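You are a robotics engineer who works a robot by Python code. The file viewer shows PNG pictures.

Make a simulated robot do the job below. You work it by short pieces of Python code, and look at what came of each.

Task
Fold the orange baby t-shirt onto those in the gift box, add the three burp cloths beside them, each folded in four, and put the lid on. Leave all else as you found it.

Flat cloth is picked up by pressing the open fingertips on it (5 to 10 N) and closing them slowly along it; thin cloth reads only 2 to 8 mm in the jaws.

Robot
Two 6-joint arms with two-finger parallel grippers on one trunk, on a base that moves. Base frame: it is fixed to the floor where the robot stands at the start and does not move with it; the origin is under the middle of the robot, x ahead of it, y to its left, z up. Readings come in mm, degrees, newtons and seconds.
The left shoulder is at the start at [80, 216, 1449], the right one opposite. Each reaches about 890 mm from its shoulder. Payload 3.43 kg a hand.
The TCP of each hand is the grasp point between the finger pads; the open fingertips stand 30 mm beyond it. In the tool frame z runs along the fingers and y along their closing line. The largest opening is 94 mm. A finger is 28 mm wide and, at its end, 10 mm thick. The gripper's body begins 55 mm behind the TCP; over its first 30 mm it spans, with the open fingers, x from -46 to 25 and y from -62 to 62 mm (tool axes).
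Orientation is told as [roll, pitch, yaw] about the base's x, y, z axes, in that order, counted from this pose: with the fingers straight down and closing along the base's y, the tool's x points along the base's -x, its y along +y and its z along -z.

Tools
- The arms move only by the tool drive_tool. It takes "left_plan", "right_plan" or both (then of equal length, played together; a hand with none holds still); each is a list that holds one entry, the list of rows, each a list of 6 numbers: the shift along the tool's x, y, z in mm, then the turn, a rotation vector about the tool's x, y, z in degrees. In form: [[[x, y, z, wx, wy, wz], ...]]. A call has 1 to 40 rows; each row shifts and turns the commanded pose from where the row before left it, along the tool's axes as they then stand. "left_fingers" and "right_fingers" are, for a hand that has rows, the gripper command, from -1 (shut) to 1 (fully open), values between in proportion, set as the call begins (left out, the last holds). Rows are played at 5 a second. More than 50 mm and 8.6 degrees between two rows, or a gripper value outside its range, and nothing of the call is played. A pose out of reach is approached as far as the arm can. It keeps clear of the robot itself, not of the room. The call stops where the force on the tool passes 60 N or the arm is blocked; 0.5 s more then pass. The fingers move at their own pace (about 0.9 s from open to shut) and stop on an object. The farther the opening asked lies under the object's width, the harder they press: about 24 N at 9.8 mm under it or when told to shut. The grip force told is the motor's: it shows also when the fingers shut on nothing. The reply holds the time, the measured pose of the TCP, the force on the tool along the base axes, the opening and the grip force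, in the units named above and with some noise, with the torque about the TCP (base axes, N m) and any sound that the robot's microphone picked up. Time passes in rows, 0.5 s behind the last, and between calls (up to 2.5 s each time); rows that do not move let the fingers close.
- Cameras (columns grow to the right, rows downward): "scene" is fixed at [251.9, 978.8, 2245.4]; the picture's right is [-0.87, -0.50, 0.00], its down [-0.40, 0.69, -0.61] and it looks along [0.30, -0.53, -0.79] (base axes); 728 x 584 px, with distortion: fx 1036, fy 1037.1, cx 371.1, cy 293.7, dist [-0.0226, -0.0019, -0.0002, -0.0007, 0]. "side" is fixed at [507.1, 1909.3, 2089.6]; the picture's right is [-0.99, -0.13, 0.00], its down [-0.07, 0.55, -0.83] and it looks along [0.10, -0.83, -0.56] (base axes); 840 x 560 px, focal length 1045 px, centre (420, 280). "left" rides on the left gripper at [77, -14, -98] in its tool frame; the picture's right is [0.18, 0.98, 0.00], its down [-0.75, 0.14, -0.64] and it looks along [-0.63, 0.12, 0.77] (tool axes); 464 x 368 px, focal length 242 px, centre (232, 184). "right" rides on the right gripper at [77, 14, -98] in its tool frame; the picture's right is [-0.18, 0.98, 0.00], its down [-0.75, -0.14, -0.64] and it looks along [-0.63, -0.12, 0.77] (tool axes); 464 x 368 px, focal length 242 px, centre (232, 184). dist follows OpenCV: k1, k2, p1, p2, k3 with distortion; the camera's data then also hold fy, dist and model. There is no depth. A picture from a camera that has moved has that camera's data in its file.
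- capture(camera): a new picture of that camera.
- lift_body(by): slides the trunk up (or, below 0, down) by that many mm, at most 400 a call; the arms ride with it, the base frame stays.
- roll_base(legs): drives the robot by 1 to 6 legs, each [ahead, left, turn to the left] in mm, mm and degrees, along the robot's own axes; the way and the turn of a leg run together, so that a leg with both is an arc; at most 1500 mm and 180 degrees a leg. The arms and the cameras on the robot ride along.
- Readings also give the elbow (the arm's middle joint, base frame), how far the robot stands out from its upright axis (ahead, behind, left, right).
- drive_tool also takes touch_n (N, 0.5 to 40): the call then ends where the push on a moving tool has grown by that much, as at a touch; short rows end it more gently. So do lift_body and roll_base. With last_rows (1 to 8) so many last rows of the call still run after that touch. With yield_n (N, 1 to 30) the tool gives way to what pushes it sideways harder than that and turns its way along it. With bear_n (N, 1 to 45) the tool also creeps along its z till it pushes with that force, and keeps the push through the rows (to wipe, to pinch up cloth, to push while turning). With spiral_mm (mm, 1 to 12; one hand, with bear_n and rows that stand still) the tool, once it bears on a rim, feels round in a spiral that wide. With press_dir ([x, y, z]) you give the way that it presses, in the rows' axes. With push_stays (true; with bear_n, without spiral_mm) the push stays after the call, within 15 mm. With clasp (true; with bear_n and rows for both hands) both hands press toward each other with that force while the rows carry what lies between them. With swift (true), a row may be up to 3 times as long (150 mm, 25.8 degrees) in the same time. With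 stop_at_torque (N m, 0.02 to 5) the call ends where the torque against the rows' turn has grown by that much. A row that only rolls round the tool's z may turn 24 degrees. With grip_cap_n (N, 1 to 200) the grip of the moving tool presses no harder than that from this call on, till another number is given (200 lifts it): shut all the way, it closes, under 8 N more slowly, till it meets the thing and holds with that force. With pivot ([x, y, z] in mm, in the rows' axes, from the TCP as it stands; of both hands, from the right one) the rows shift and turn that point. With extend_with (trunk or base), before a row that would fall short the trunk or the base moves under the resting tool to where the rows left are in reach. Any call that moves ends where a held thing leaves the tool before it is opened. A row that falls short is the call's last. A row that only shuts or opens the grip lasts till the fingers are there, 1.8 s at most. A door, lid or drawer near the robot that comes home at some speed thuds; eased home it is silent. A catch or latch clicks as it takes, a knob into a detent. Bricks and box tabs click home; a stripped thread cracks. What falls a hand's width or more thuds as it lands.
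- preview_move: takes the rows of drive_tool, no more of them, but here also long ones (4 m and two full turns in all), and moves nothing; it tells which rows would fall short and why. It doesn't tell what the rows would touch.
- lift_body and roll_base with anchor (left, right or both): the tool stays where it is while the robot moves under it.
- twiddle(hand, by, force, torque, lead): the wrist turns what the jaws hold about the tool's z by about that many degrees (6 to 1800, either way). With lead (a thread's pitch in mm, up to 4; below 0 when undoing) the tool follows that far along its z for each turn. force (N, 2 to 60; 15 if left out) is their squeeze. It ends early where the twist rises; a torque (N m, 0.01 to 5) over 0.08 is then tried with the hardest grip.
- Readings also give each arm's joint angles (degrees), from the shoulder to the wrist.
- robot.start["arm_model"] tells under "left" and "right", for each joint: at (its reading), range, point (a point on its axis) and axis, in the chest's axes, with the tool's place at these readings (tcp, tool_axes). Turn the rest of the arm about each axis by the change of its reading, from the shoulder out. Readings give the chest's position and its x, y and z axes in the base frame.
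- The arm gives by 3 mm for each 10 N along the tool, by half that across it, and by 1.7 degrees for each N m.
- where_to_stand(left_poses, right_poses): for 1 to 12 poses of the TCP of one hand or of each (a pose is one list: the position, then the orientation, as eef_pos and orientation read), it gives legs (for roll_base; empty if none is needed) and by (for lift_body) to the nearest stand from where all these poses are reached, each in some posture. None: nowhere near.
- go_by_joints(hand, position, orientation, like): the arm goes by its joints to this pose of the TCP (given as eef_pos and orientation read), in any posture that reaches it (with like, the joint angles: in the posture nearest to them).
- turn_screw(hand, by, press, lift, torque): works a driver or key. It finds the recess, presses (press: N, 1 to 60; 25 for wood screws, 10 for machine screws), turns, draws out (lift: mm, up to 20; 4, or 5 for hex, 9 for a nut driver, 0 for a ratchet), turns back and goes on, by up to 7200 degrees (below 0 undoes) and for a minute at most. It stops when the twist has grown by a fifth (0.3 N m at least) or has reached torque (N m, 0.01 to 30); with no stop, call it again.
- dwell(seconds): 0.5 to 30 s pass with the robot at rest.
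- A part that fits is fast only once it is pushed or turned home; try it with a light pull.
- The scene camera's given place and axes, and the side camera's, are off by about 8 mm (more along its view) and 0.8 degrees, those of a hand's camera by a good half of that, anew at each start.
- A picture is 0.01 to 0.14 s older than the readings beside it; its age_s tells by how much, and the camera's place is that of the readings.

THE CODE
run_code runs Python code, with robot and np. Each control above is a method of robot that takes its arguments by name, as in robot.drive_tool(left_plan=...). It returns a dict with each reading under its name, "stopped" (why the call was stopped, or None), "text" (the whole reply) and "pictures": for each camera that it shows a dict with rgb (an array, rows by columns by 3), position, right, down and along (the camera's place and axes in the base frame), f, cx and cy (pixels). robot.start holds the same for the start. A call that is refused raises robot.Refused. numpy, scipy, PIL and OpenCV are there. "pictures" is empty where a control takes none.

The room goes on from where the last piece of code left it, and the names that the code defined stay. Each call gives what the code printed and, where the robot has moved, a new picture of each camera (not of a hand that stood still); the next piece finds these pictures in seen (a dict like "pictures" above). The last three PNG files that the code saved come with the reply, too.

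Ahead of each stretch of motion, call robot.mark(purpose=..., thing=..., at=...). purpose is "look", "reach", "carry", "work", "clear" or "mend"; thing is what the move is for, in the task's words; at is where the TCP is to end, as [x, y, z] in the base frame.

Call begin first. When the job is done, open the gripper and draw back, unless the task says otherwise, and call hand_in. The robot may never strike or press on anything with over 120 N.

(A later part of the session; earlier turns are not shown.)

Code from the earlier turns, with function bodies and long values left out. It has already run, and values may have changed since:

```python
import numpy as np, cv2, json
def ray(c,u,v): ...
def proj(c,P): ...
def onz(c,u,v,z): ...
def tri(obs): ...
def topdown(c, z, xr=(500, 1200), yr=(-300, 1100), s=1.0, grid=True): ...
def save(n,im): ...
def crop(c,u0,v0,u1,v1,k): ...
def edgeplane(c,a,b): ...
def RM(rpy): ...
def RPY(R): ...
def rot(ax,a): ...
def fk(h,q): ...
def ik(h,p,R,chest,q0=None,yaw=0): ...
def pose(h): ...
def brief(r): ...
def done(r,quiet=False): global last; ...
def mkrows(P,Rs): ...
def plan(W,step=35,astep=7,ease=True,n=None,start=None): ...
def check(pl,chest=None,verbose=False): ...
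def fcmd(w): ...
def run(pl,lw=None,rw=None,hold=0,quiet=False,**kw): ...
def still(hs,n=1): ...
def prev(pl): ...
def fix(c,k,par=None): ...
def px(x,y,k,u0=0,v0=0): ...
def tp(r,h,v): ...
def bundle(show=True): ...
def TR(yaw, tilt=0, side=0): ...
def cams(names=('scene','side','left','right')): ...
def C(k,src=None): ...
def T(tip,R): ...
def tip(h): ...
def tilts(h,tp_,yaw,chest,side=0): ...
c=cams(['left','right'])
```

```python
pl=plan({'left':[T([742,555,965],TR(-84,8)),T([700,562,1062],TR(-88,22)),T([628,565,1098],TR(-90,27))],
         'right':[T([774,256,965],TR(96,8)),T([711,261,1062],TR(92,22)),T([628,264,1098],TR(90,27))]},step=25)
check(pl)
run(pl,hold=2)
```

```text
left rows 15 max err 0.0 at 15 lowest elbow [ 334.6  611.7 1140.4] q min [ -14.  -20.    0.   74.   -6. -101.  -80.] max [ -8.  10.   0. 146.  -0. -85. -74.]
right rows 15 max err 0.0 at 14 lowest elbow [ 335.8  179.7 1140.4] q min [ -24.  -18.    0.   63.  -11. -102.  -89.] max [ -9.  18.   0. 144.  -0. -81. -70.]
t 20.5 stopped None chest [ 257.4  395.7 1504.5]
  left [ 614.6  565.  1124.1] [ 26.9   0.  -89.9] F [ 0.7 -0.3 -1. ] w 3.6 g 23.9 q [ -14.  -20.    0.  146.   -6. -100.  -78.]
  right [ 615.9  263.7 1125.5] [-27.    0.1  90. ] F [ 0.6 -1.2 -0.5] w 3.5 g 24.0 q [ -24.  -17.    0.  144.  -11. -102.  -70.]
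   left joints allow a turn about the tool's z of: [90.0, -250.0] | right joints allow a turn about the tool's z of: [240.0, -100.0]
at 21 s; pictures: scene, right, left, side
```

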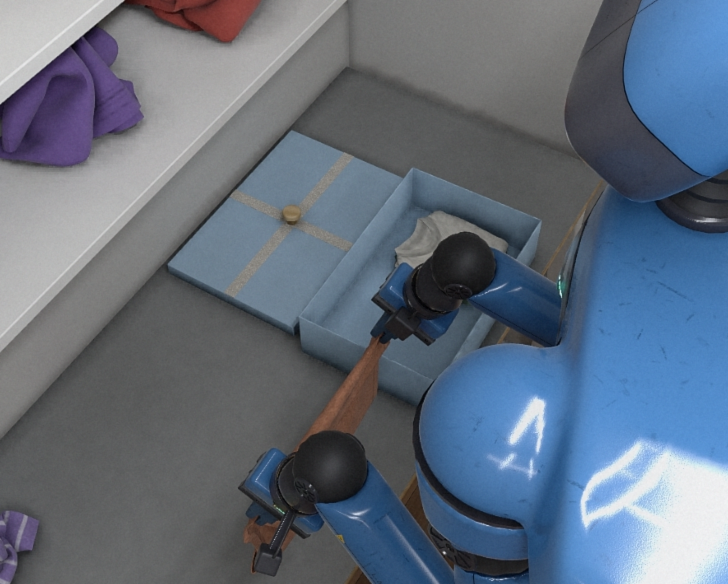

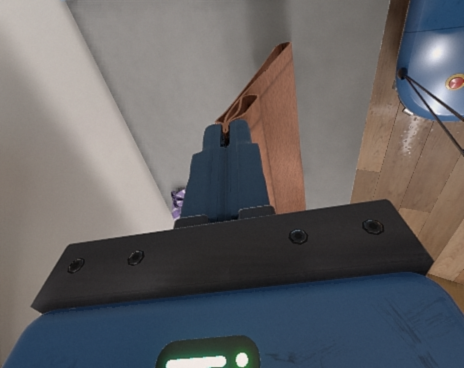

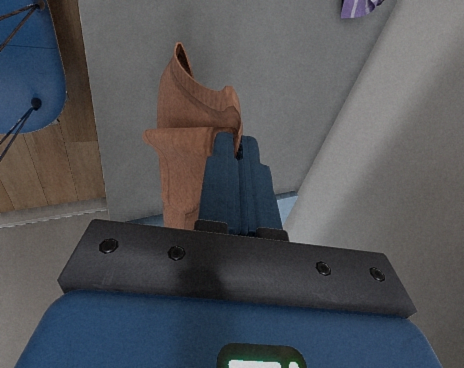

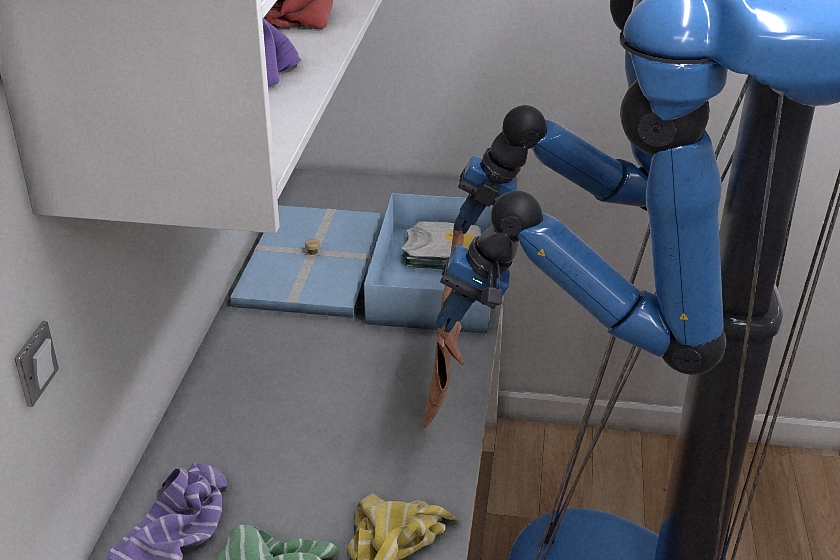

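```python
print(tri([(C('side'),427,427)]+[(dict(C('side'),position=np.array([0,510,0.]),along=np.array([1,0,.0])),420,280)])[0] if False else [onz(C('side'),427,427,z) for z in (810,830,850)])
def both(x,z,t,yl=565,yr=264): return T([x,yl,z],TR(-90,t)),T([x,yr,z],TR(90,t))
W=[both(622,1070,26),both(660,1040,24),both(715,988,20),both(778,926,14)]
pl=plan({'left':[w[0] for w in W],'right':[w[1] for w in W]},step=18)
check(pl)
robot.mark(purpose='work',thing='orange baby t-shirt',at=[771,565,955])
run(pl)
```

```text
[array([660.7, 489.3, 810. ]), array([658.3, 511.5, 830. ]), array([655.9, 533.6, 850. ])]
left rows 16 max err 0.0 at 14 lowest elbow [ 340.5  611.  1140.4] q min [ -15.  -23.    0.   93.   -6. -100.  -83.] max [ -7.   5.   0. 146.  -2. -84. -78.]
right rows 16 max err 0.0 at 13 lowest elbow [ 335.1  179.4 1140.4] q min [ -25.  -21.    0.   92.  -11. -102.  -78.] max [-12.   6.   0. 144.  -3. -84. -69.]
t 24.2 stopped None chest [ 256.9  395.5 1504.5]
  left [770.  565.  955.4] [ 14.4   0.  -89.7] F [-1.  -0.3  1.3] w 3.6 g 24.0 q [ -7.   5.   0.  93.  -2. -84. -83.]
  right [770.2 264.2 954.3] [-13.9  -0.1  89.8] F [-1.3  0.4  0.8] w 3.5 g 23.7 q [-12.   6.   0.  92.  -3. -84. -78.]
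   left joints allow a turn about the tool's z of: [90.0, -250.0] | right joints allow a turn about the tool's z of: [250.0, -90.0]
at 24 s; pictures: scene, right, left, side
```

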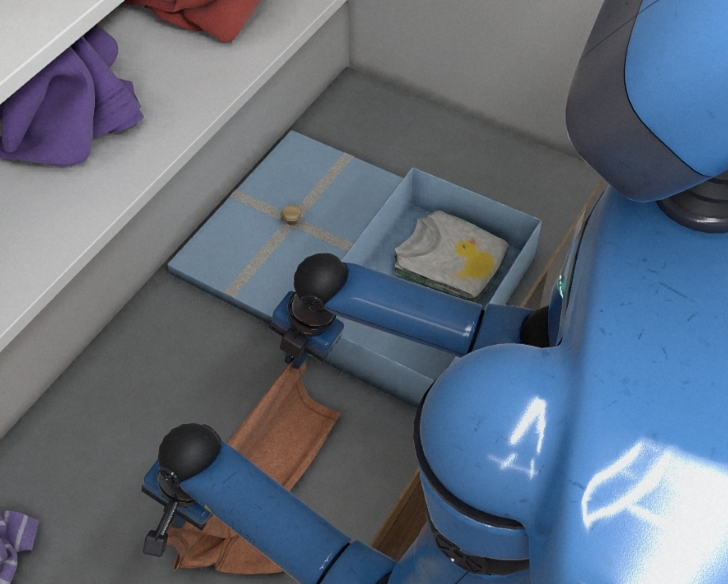

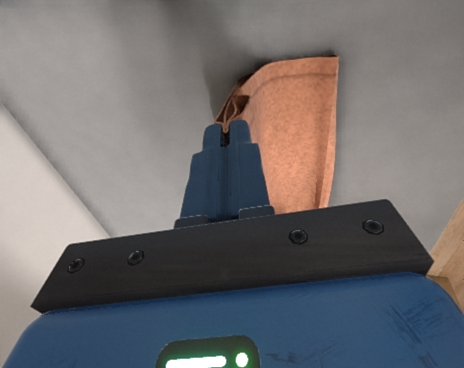

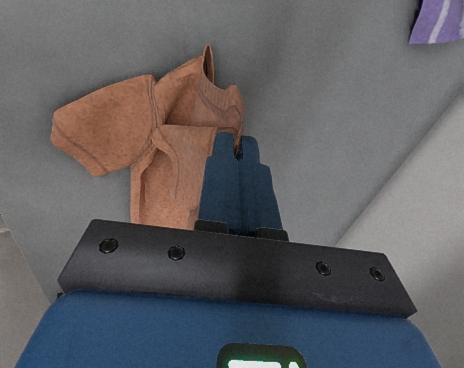

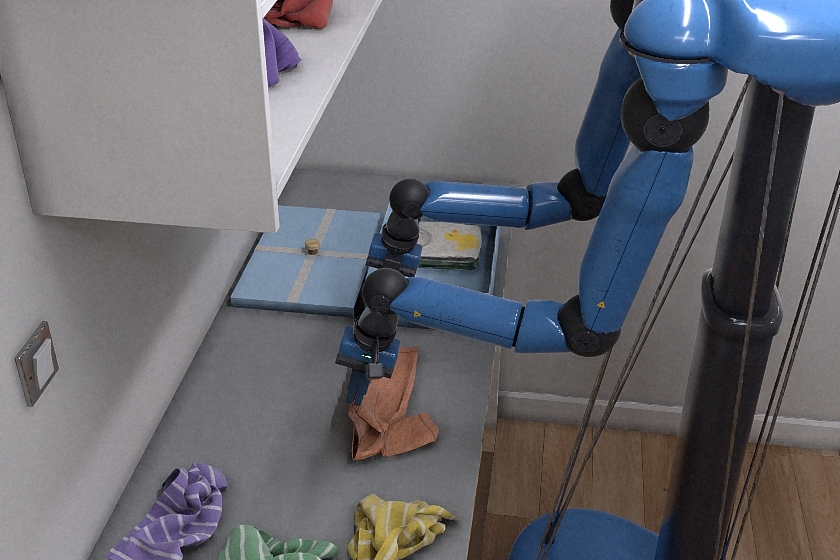

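```python
save('a',np.hstack([crop(seen['left'],30,20,290,240,4),crop(seen['side'],320,330,450,476,6)[:876].repeat(1,0).tolist() and cv2.resize(crop(seen['side'],320,330,450,476,6),(784,880))]))
print([(H,tilts('right',[778,264,926],90,[257,396,H]),tilts('right',[905,264,812],90,[257,396,H])) for H in (1340,1360,1380)])
r=done(robot.lift_body(by=-145,anchor='both'))
```

```text
[(1340, (15, 80), (-10, 80)), (1360, (10, 80), (-5, 80)), (1380, (5, 80), (-5, 80))]
t 27.6 stopped None chest [ 257.   395.6 1359.4]
  left [771.  564.7 955.7] [ 14.4   0.  -89.7] F [-0.3 -0.3  0.8] w 3.6 g 24.0 q [  -7.   10.    0.  113.   -2. -109.  -84.]
  right [770.2 264.3 954.7] [-13.8   0.   89.9] F [-1.5 -0.9  0.8] w 3.5 g 24.2 q [ -12.   11.    0.  112.   -3. -110.  -79.]
at 28 s; pictures: scene, side, a.png
```

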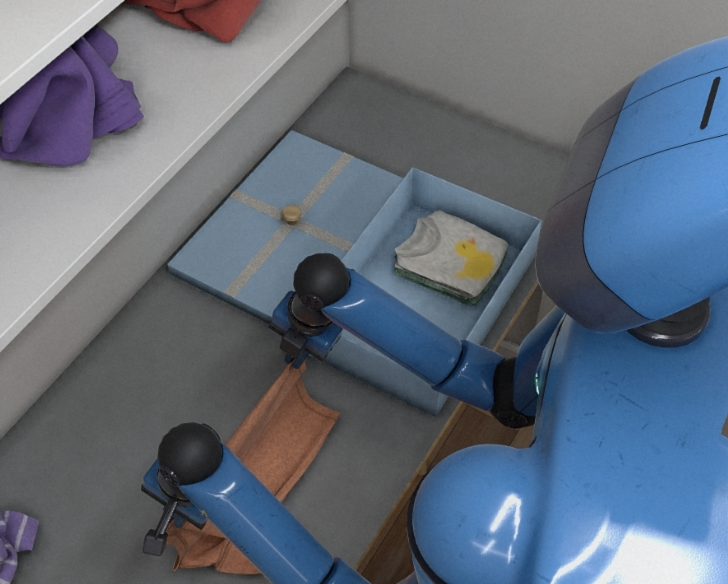

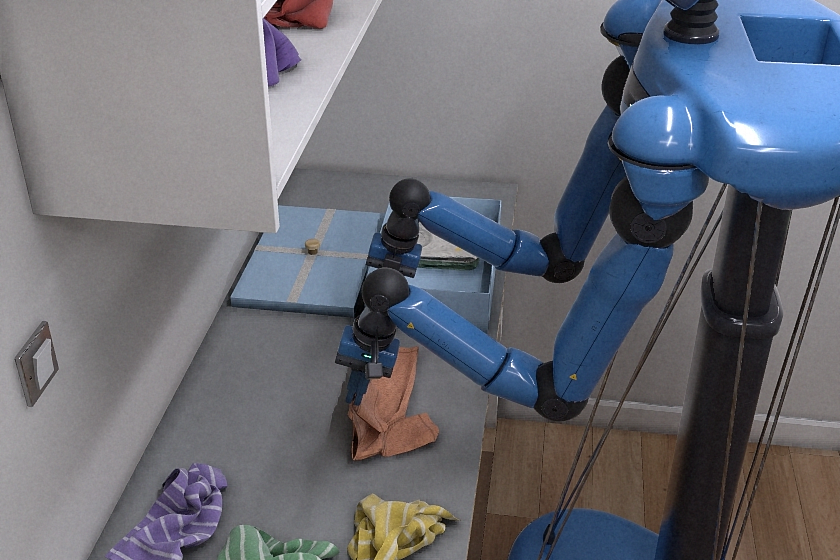

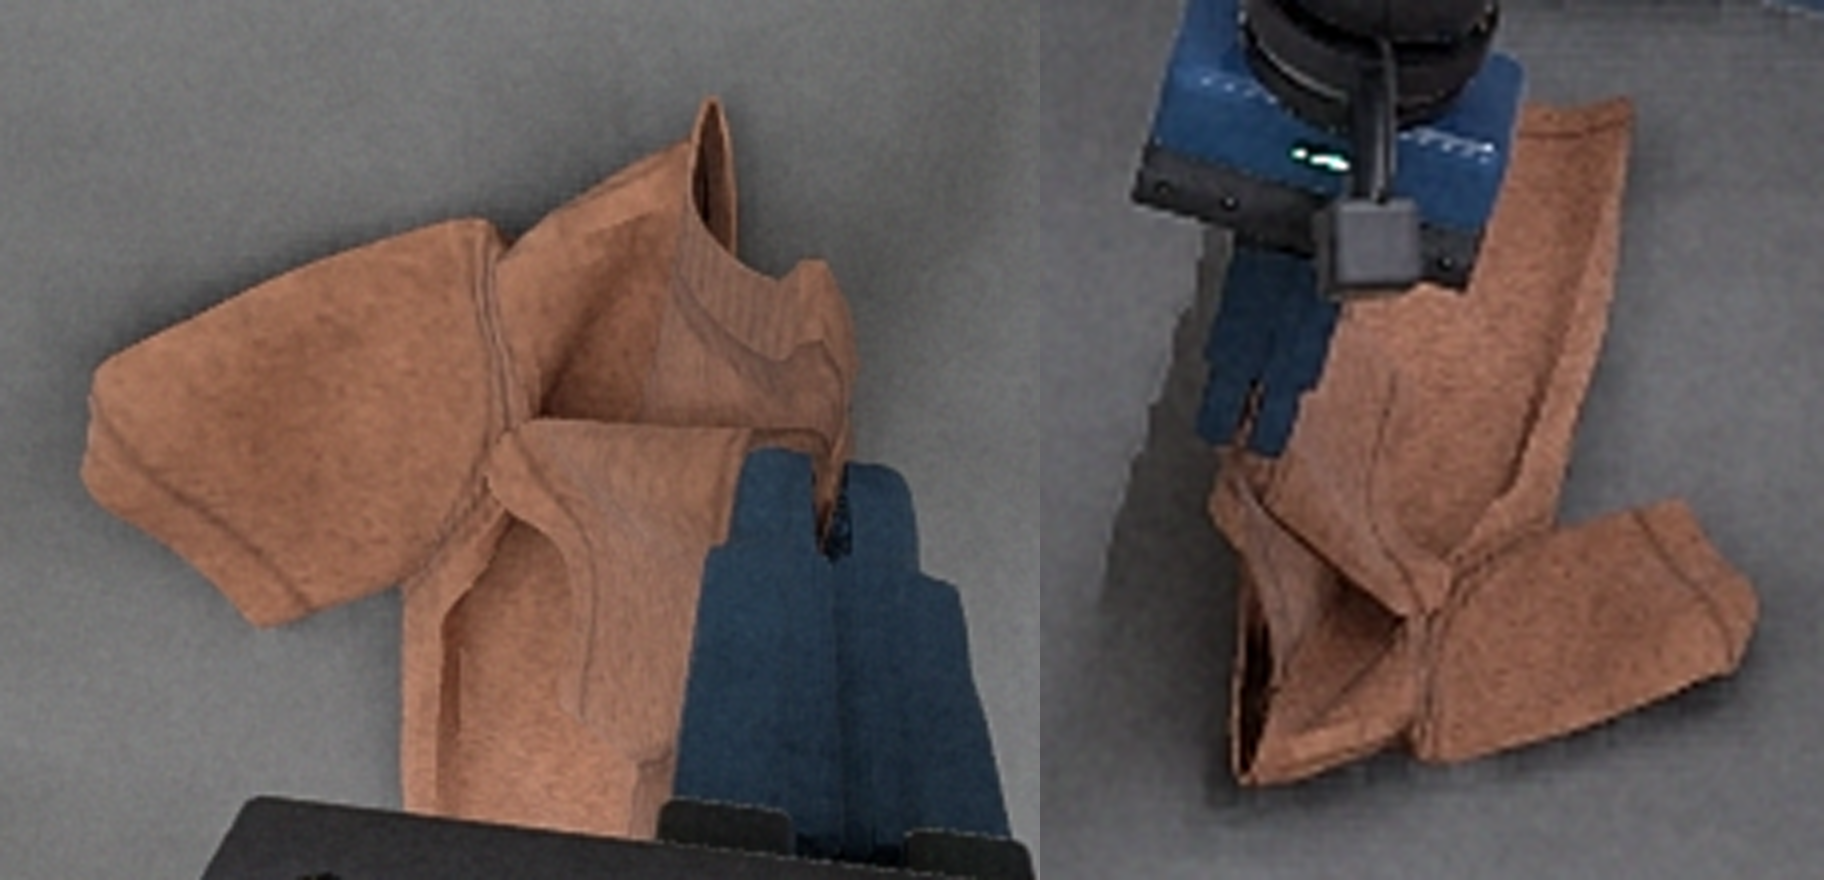

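```python
W=[both(828,890,10),both(880,848,4),both(918,815,-2)]
pl=plan({'left':[w[0] for w in W],'right':[w[1] for w in W]},step=18)
check(pl)
robot.mark(purpose='work',thing='orange baby t-shirt',at=[919,565,845])
run(pl)
```

```text
left rows 12 max err 0.0 at 3 lowest elbow [ 436.9  599.1 1009.8] q min [  -7.   10.    0.   37.   -2. -109.  -86.] max [ -5.  45.   0. 113.   0. -84. -84.]
right rows 12 max err 0.0 at 3 lowest elbow [ 441.8  203.  1011.3] q min [ -12.   11.    0.   35.   -3. -110.  -82.] max [ -8.  46.   0. 112.   0. -83. -79.]
t 30.5 stopped None chest [ 256.9  395.6 1359.4]
  left [918.1 564.6 844.5] [ -2.2  -0.2 -90.1] F [ 0.5 -0.7  0.9] w 3.5 g 24.5 q [ -5.  45.   0.  38.   0. -84. -86.]
  right [918.8 264.1 844.7] [ 2.  -0.2 90. ] F [-2.  -0.1  1.1] w 3.4 g 24.4 q [ -8.  46.   0.  36.   0. -83. -82.]
   left joints allow a turn about the tool's z of: [80.0, -250.0] | right joints allow a turn about the tool's z of: [250.0, -90.0]
at 31 s; pictures: scene, right, left, side
```

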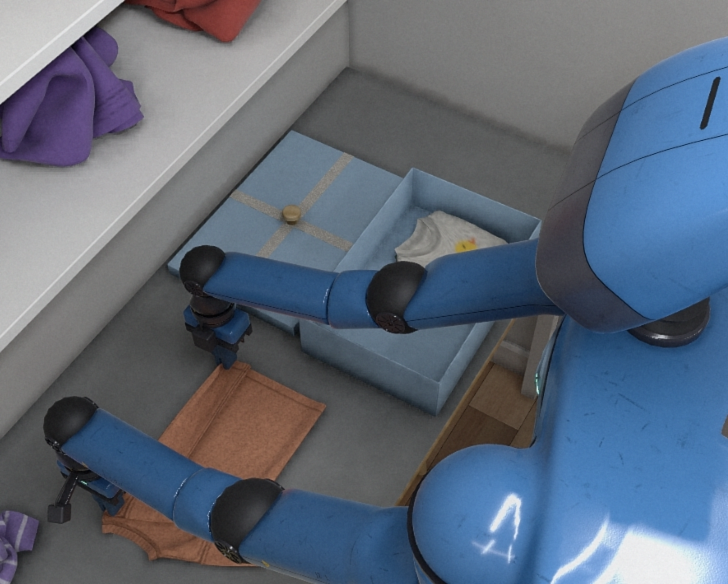

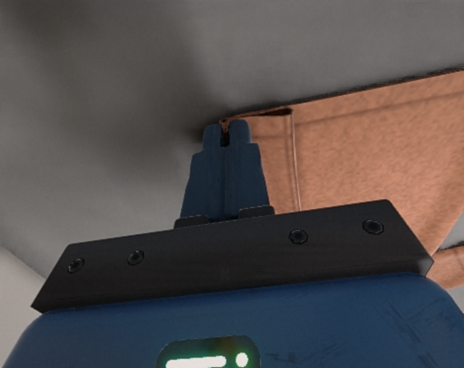

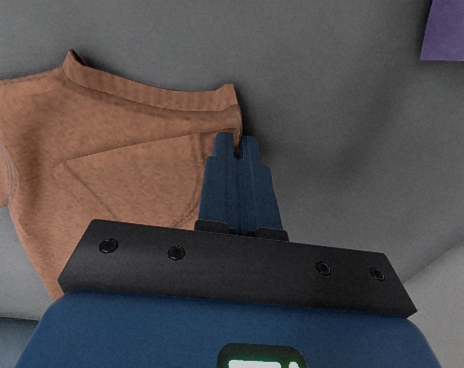

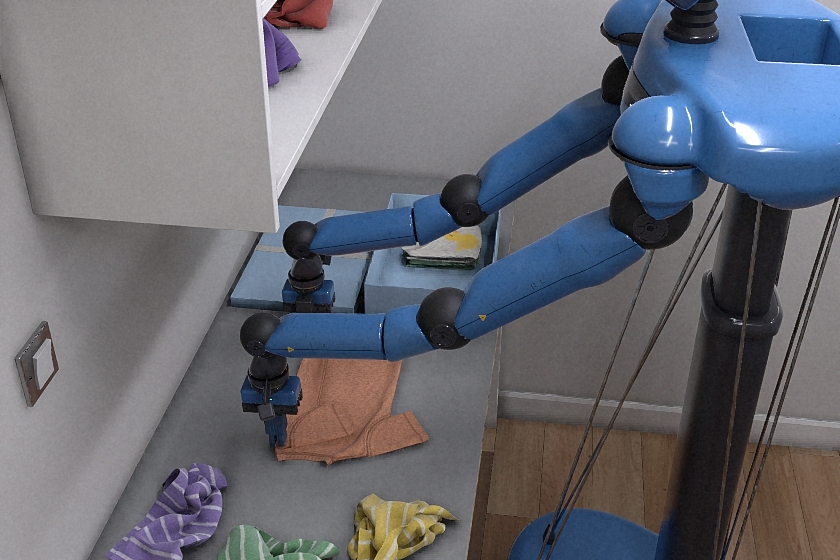

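```python
save('td',np.hstack([topdown(C('scene'),804,(580,1000),(200,650),2),topdown(C('side'),804,(580,1000),(200,650),2)]))
save('td2',np.hstack([topdown(C('left'),805,(580,1000),(200,650),2),topdown(C('right'),804,(580,1000),(200,650),2)]))
```

```text
at 31 s; pictures: td.png, td2.png
```

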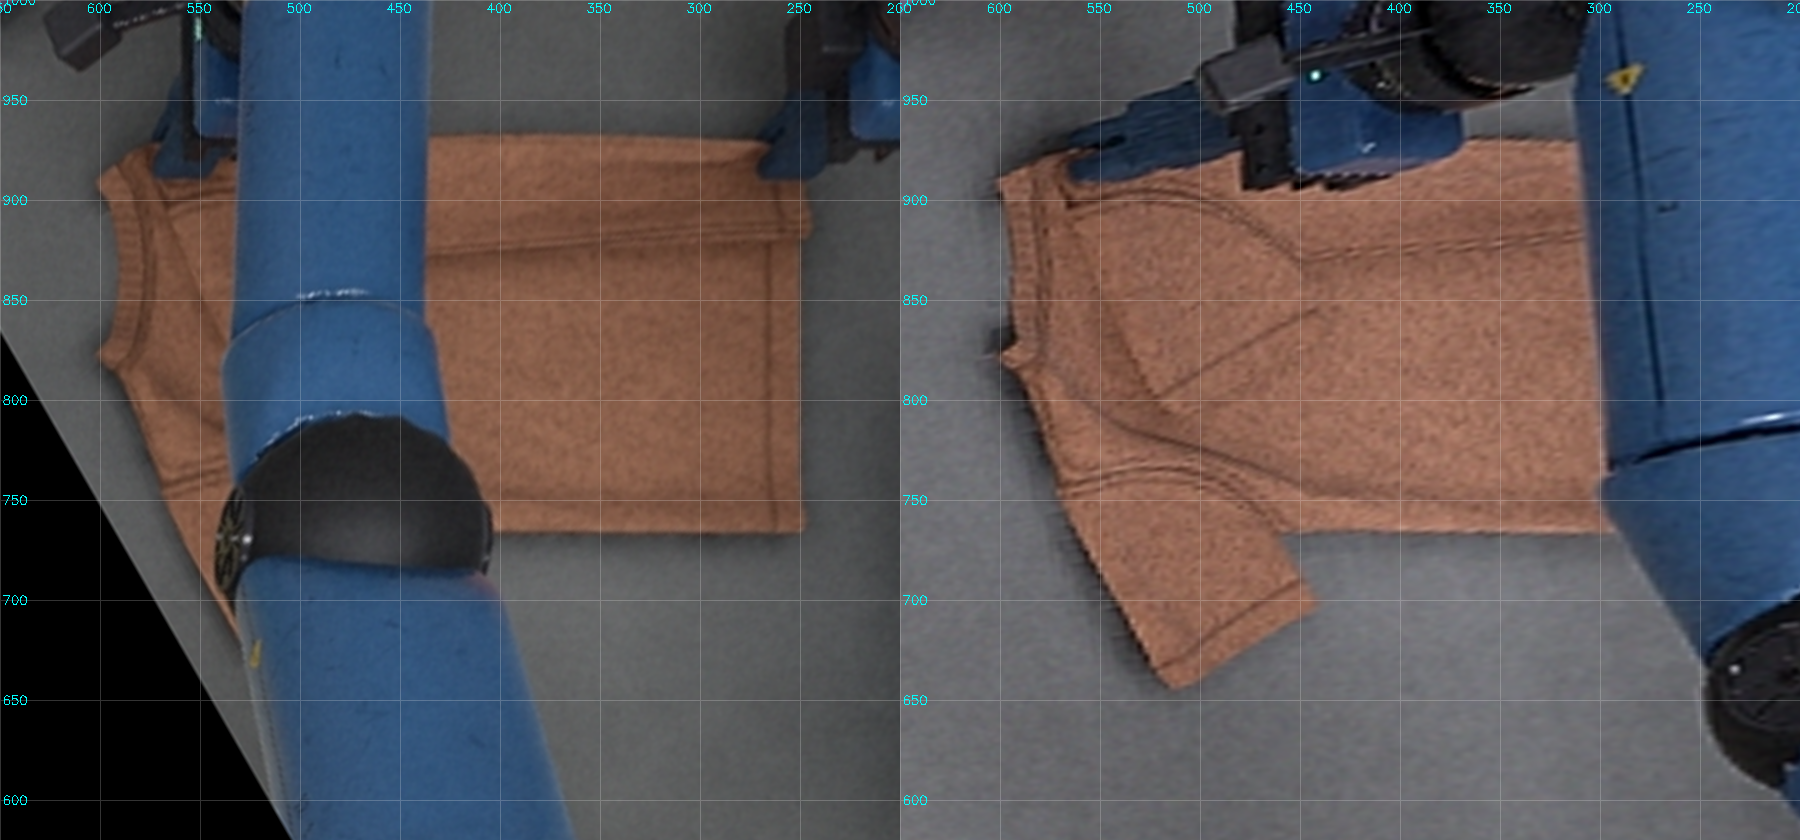

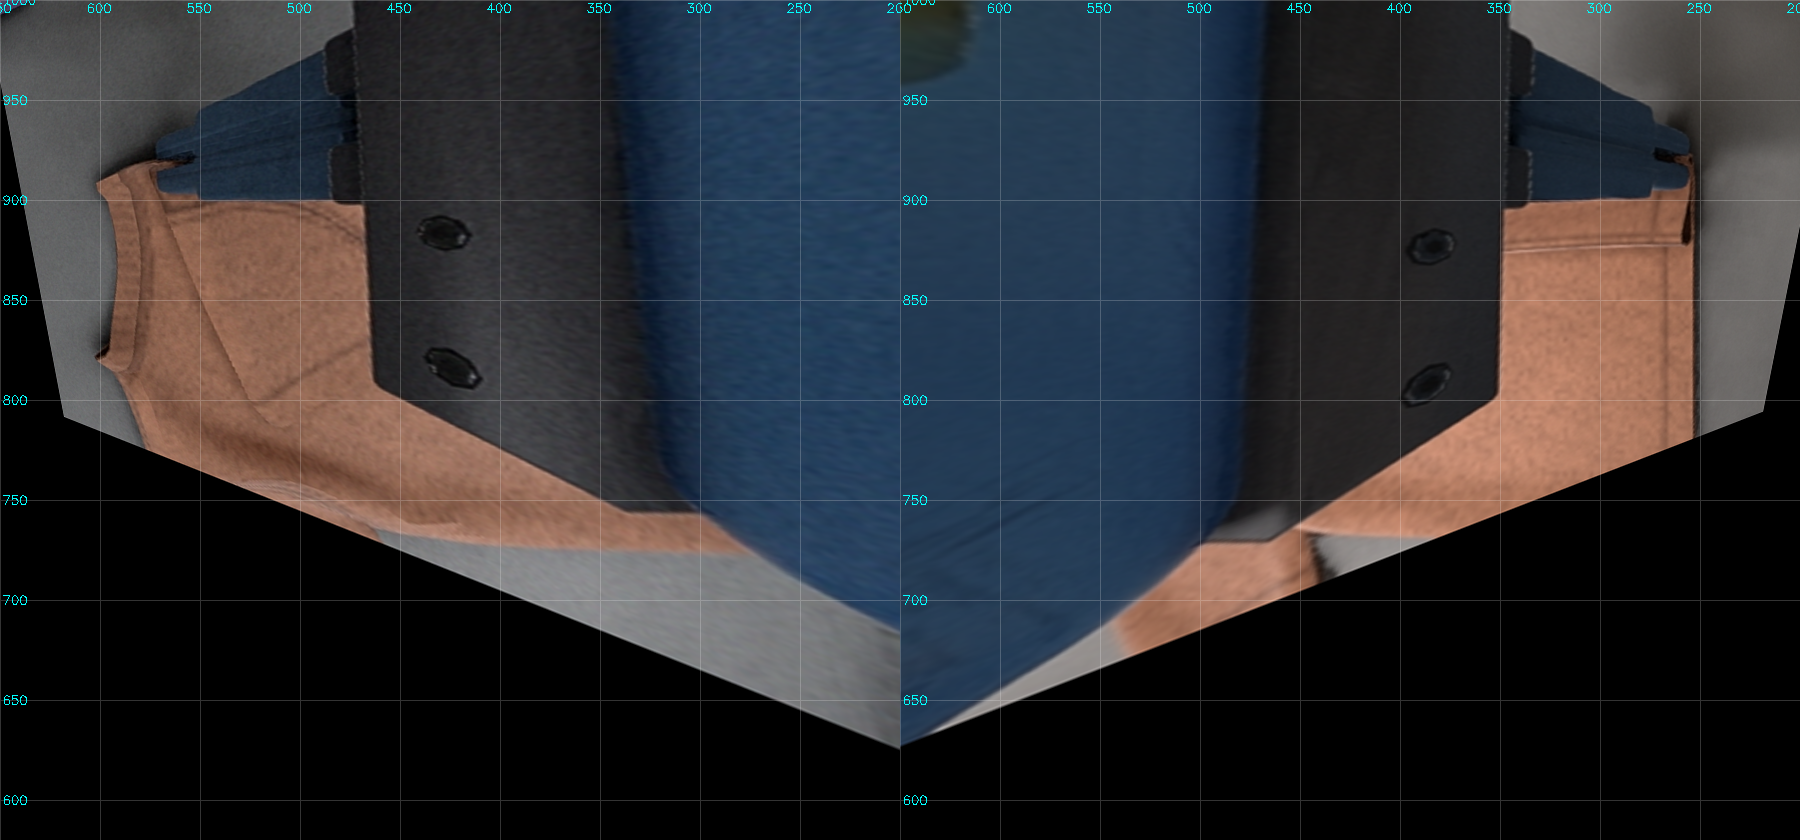

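```python
robot.mark(purpose='clear',thing='orange baby t-shirt',at=[934,565,850])
W=[both(926,815,-2),both(934,818,-2)]
run(plan({'left':[w[0] for w in W],'right':[w[1] for w in W]},n=4,ease=False),lw=32,rw=32,quiet=True)
robot.mark(purpose='reach',thing='orange baby t-shirt',at=[697,502,865])
pl=plan({'left':[T([925,563,862],TR(-90,0)),T([790,528,872],TR(-76,4)),T([697,502,835],TR(-62,0))],
         'right':[T([925,264,862],TR(90,0)),T([820,265,868],TR(90,3)),T([752,266,835],TR(90,0))]})
check(pl); run(pl)
```

```text
left rows 10 max err 0.0 at 7 lowest elbow [ 398.2  592.7 1001.1] q min [ -17.    4.    0.   25.   -1. -110.  -86.] max [ -5.  51.   0. 105.   0. -78. -45.]
right rows 10 max err 0.0 at 6 lowest elbow [ 444.2  202.3 1011.9] q min [ -12.   12.    0.   17.   -1. -107.  -82.] max [ -8.  55.   0.  96.   0. -74. -78.]
t 34.5 stopped None chest [ 256.8  395.5 1359.4]
  left [697.5 502.2 865.9] [ -0.1   0.2 -62. ] F [0.9 1.3 1.4] w 31.5 g 0.1 q [ -17.    5.    0.  105.   -0. -110.  -45.]
  right [751.5 266.1 865.4] [-0.1  0.3 90.1] F [-1.2 -1.1 -0.6] w 32.5 g 0.0 q [ -12.   12.    0.   96.   -0. -107.  -78.]
   left joints allow a turn about the tool's z of: [120.0, -210.0] | right joints allow a turn about the tool's z of: [250.0, -90.0]
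at 34 s; pictures: scene, right, left, side
```

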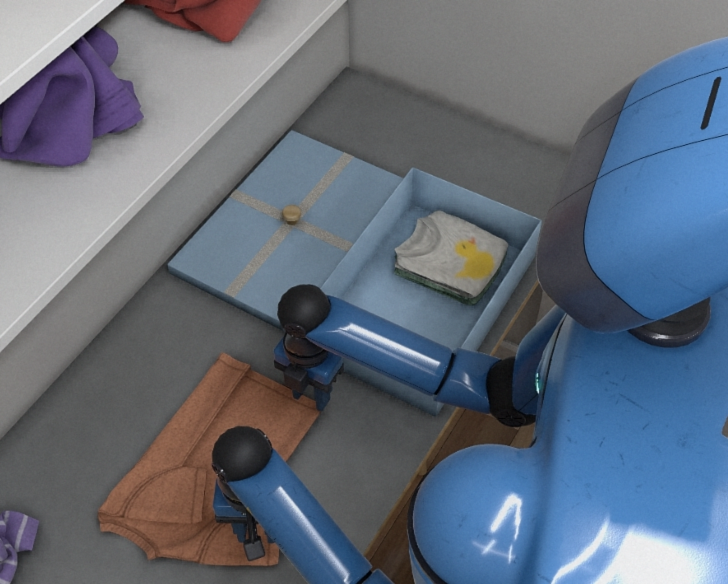

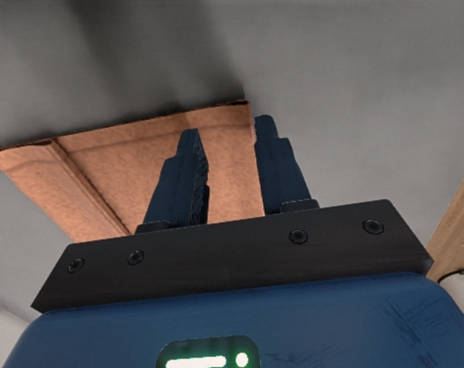

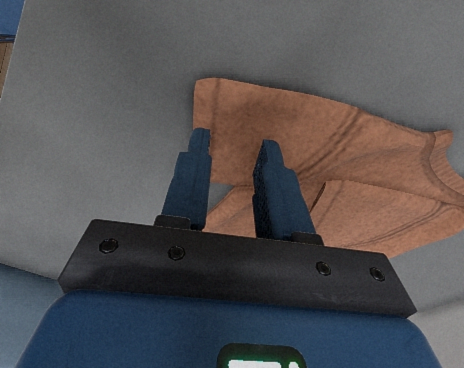

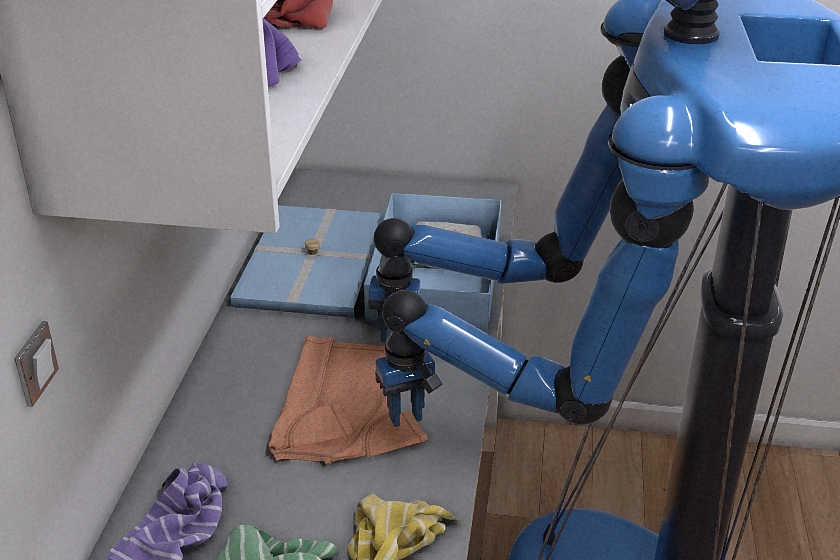

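```python
save('td',np.hstack([topdown(C('scene'),805,(580,1000),(200,650),2),topdown(C('side'),805,(580,1000),(200,650),2)]))
save('td2',np.hstack([topdown(C('left'),805,(580,1000),(200,650),2),topdown(C('right'),804,(580,1000),(200,650),2)]))
save('a',np.hstack([crop(seen['scene'],85,340,345,580,4),crop(seen['side'],250,320,450,480,6)[:960]]))
```

```text
at 34 s; pictures: td.png, td2.png
```

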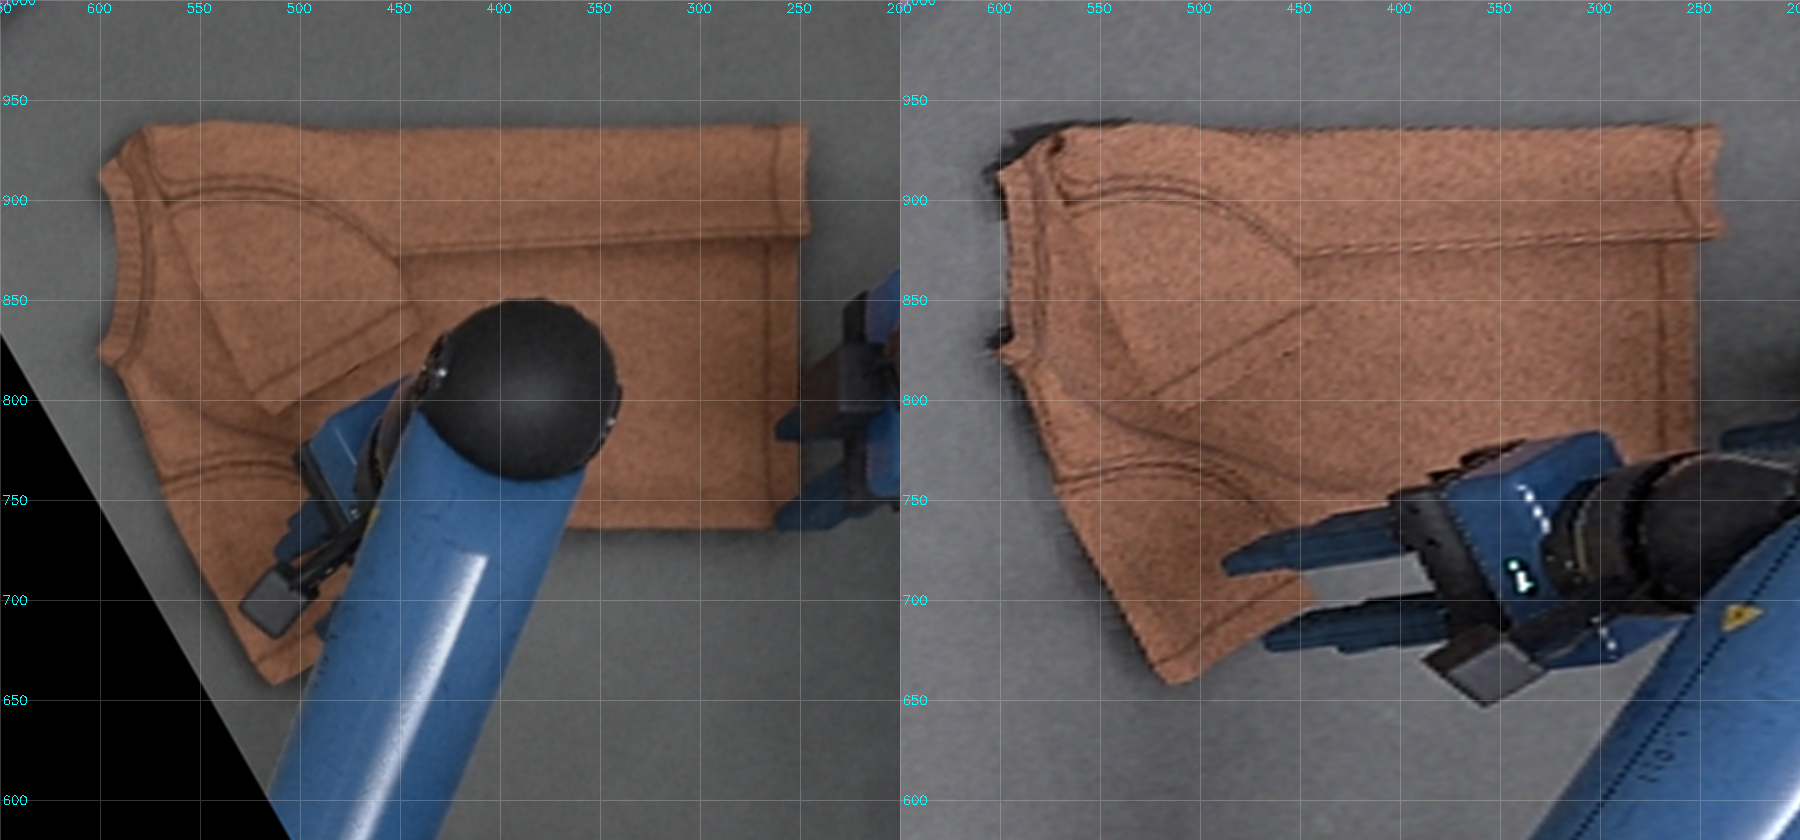

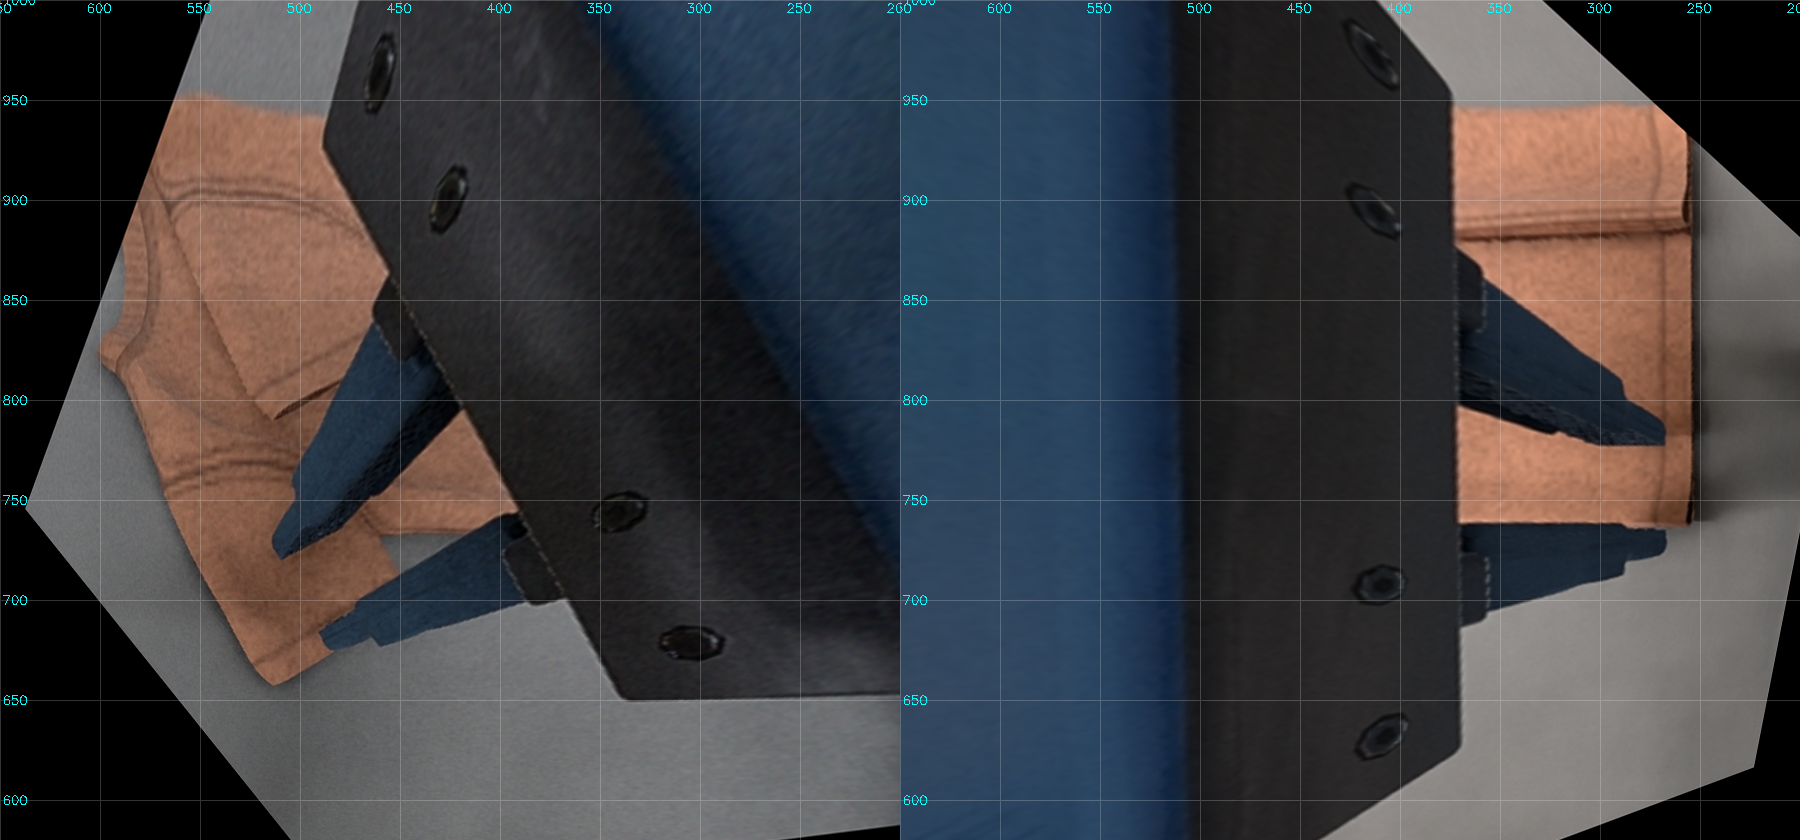

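```python
def pinch(hs,n=7,rows=3,**kw):
    run(still(hs,3),bear_n=n,quiet=True); z={h:tip(h)[2] for h in hs}
    a={('lw' if h=='left' else 'rw'):0 for h in hs}
    r=run(still(hs,rows),bear_n=n,grip_cap_n=30,**a,**kw); print('touch z',z); return r
robot.mark(purpose='reach',thing='orange baby t-shirt',at=[684,506,832])
run(plan({'left':[T([684,506,806],TR(-59))],'right':[T([752,267,806],TR(90))]},step=15),lw=29,rw=28,quiet=True)
robot.mark(purpose='work',thing='orange baby t-shirt',at=[684,506,832])
pinch(['left','right'])
c=cams(['left','right'])
save('a',np.vstack([crop(c['right'],60,60,360,200,5),crop(c['left'],100,70,400,210,5)]))
```

```text
t 43.0 stopped None chest [ 255.5  395.8 1359.4]
  left [684.3 505.6 832.2] [  0.2  -0.3 -59. ] F [ 0.3 -0.8  6.2] w 2.6 g 11.4 q [ -17.    2.    0.  102.    0. -103.  -42.]
  right [752.8 267.1 832.8] [-0.2  0.1 90.1] F [-0.1  0.1  6.5] w 2.8 g 9.1 q [ -12.   11.    0.   90.   -0. -101.  -78.]
   left joints allow a turn about the tool's z of: [130.0, -210.0] | right joints allow a turn about the tool's z of: [250.0, -90.0]
touch z {'left': np.float64(802.3004569245521), 'right': np.float64(802.7003655394192)}
at 43 s; pictures: scene, right, left, side, a.png
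```

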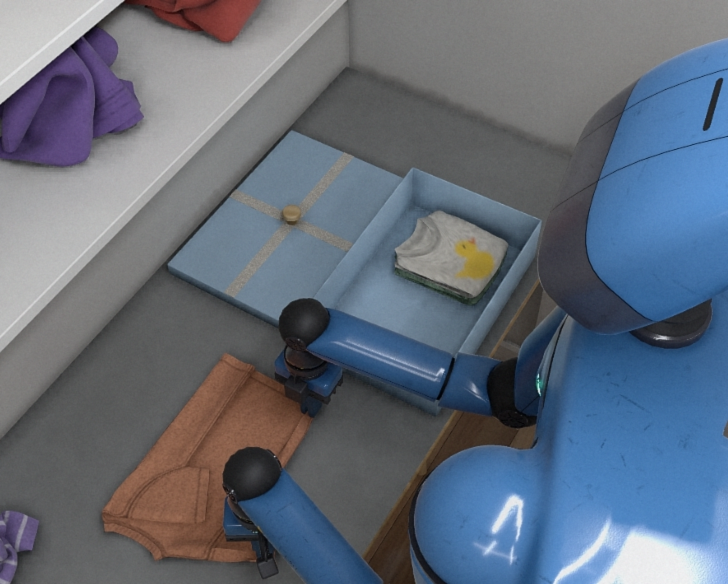

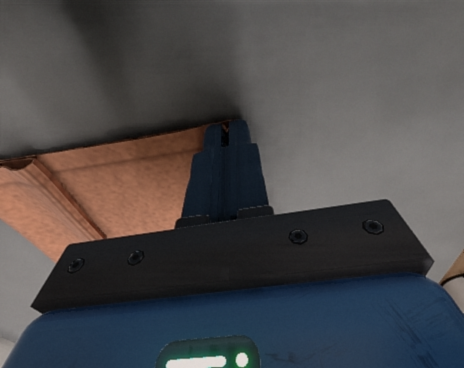

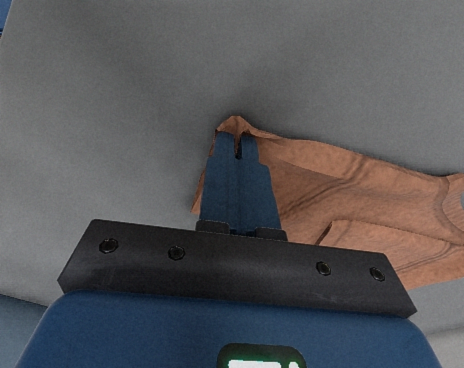

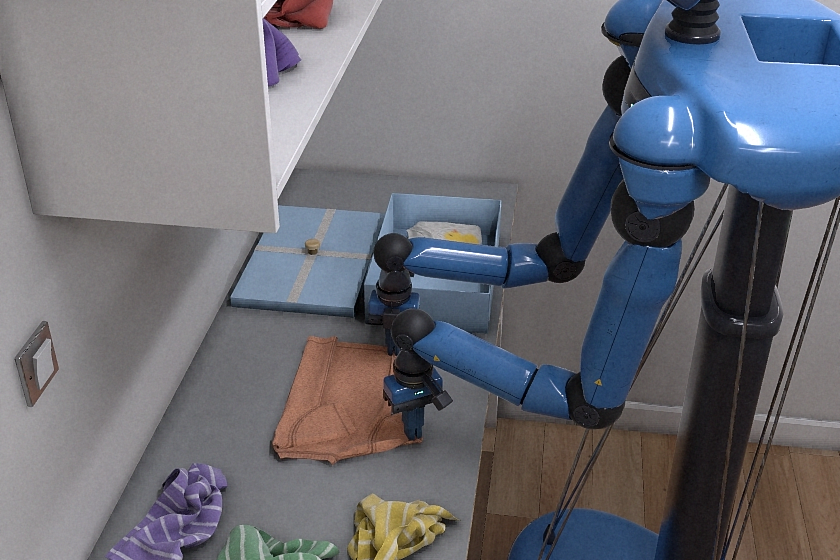

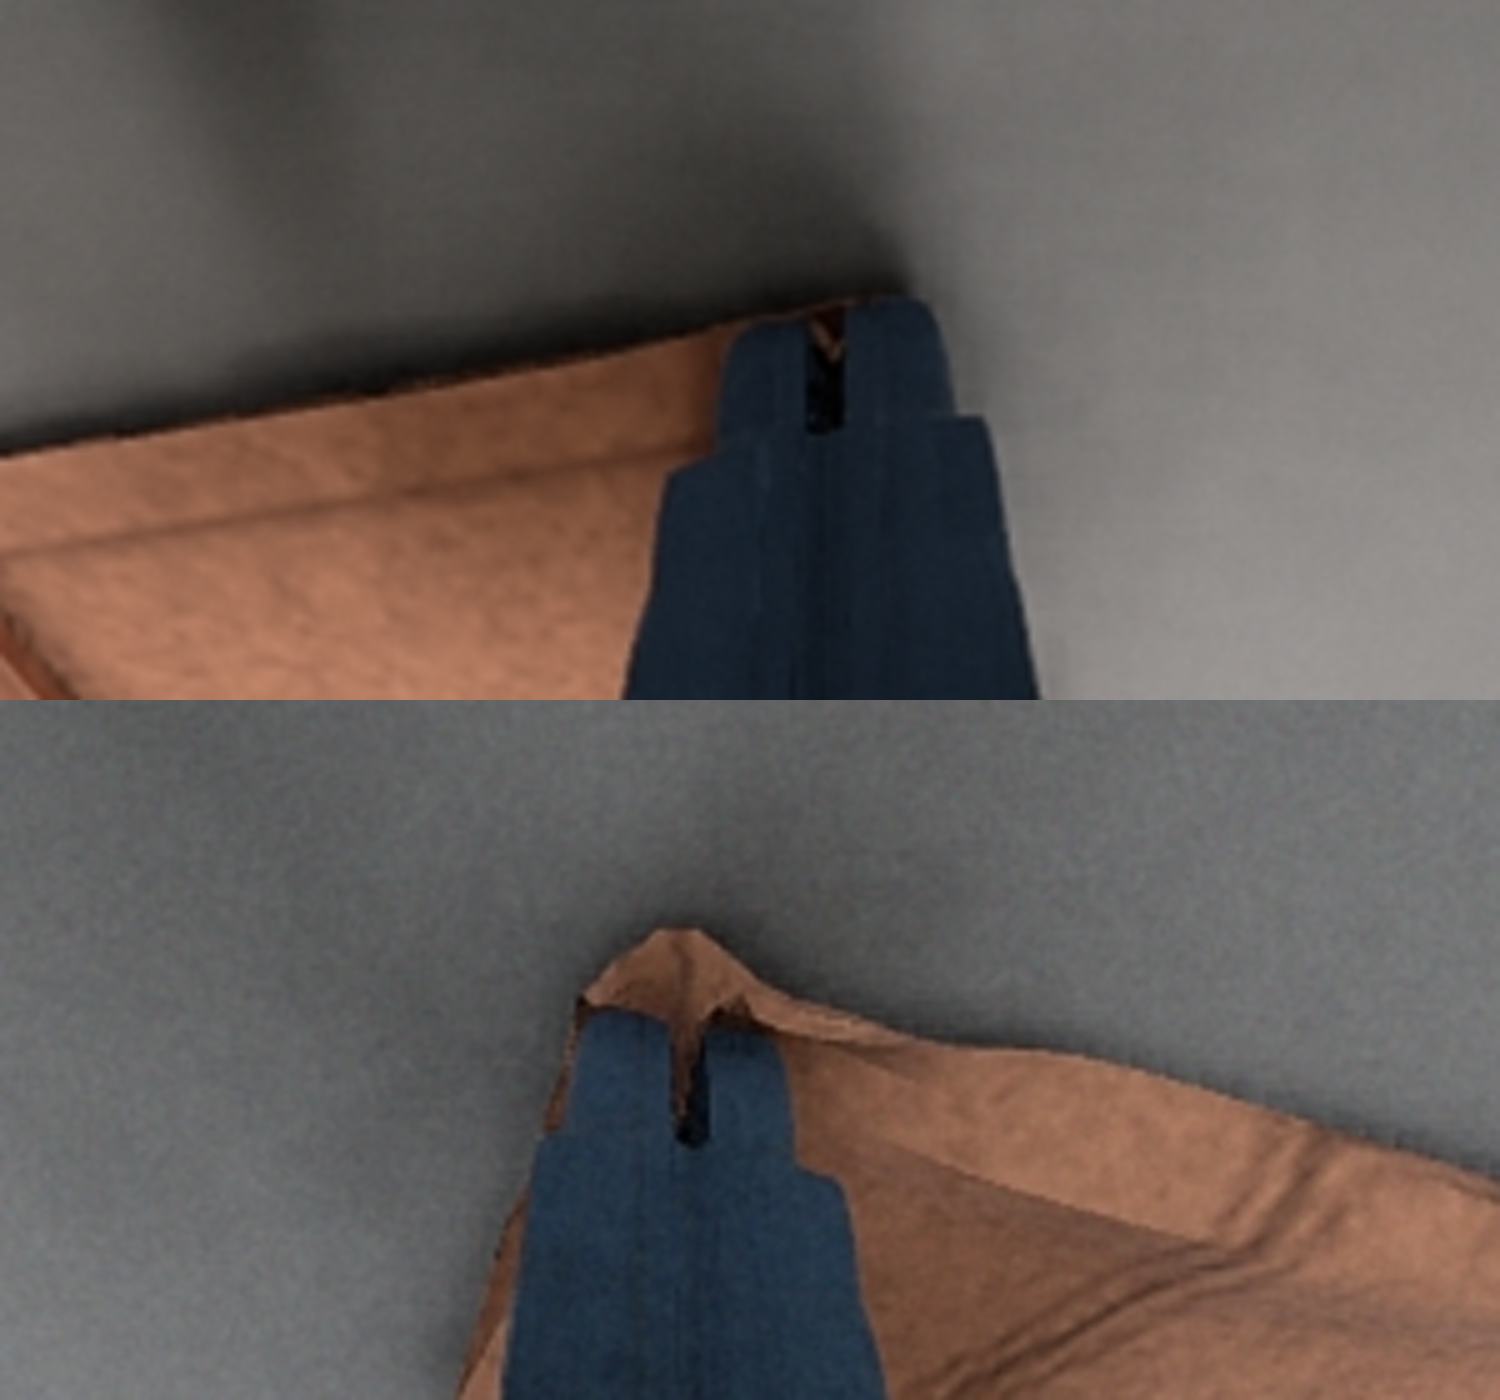

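```python
L=[];Rr=[]
for th,t in [(20,7),(50,14),(90,10),(130,3),(160,0),(180,-2)]:
    c_,s_=np.cos(np.radians(th)),np.sin(np.radians(th)); f=th/180
    L.append(T([788-104*c_,506,802+16*f+82*s_],TR(-59-62*f,t)))
    Rr.append(T([802-49*c_,267,803+12*f+38*s_],TR(90,t*.5)))
pl=plan({'left':L,'right':Rr},step=20)
check(pl)
robot.mark(purpose='work',thing='orange baby t-shirt',at=[892,506,848])
run(pl)
```

```text
left rows 17 max err 0.0 at 5 lowest elbow [362.6 602.5 996.5] q min [ -18.   -1.    0.   48.   -4. -106. -110.] max [-11.  40.   0. 114.   0. -89. -42.]
right rows 17 max err 0.0 at 0 lowest elbow [ 430.2  200.6 1008.3] q min [ -12.   10.    0.   66.   -1. -102.  -81.] max [ -9.  29.   0.  97.   0. -96. -78.]
t 46.9 stopped None chest [ 256.9  395.4 1359.5]
  left [892.8 506.8 844.2] [  -1.9   -1.4 -121. ] F [ 0.4 -0.5  3.1] w 2.6 g 12.2 q [ -11.   40.    0.   47.    1.  -89. -111.]
  right [851.8 266.8 841.9] [ 1.4 -0.1 90. ] F [-1.5 -0.8  0.8] w 2.8 g 8.4 q [ -9.  29.   0.  66.   0. -96. -80.]
   left joints allow a turn about the tool's z of: [60.0, -280.0] | right joints allow a turn about the tool's z of: [250.0, -90.0]
at 47 s; pictures: scene, right, left, side
```

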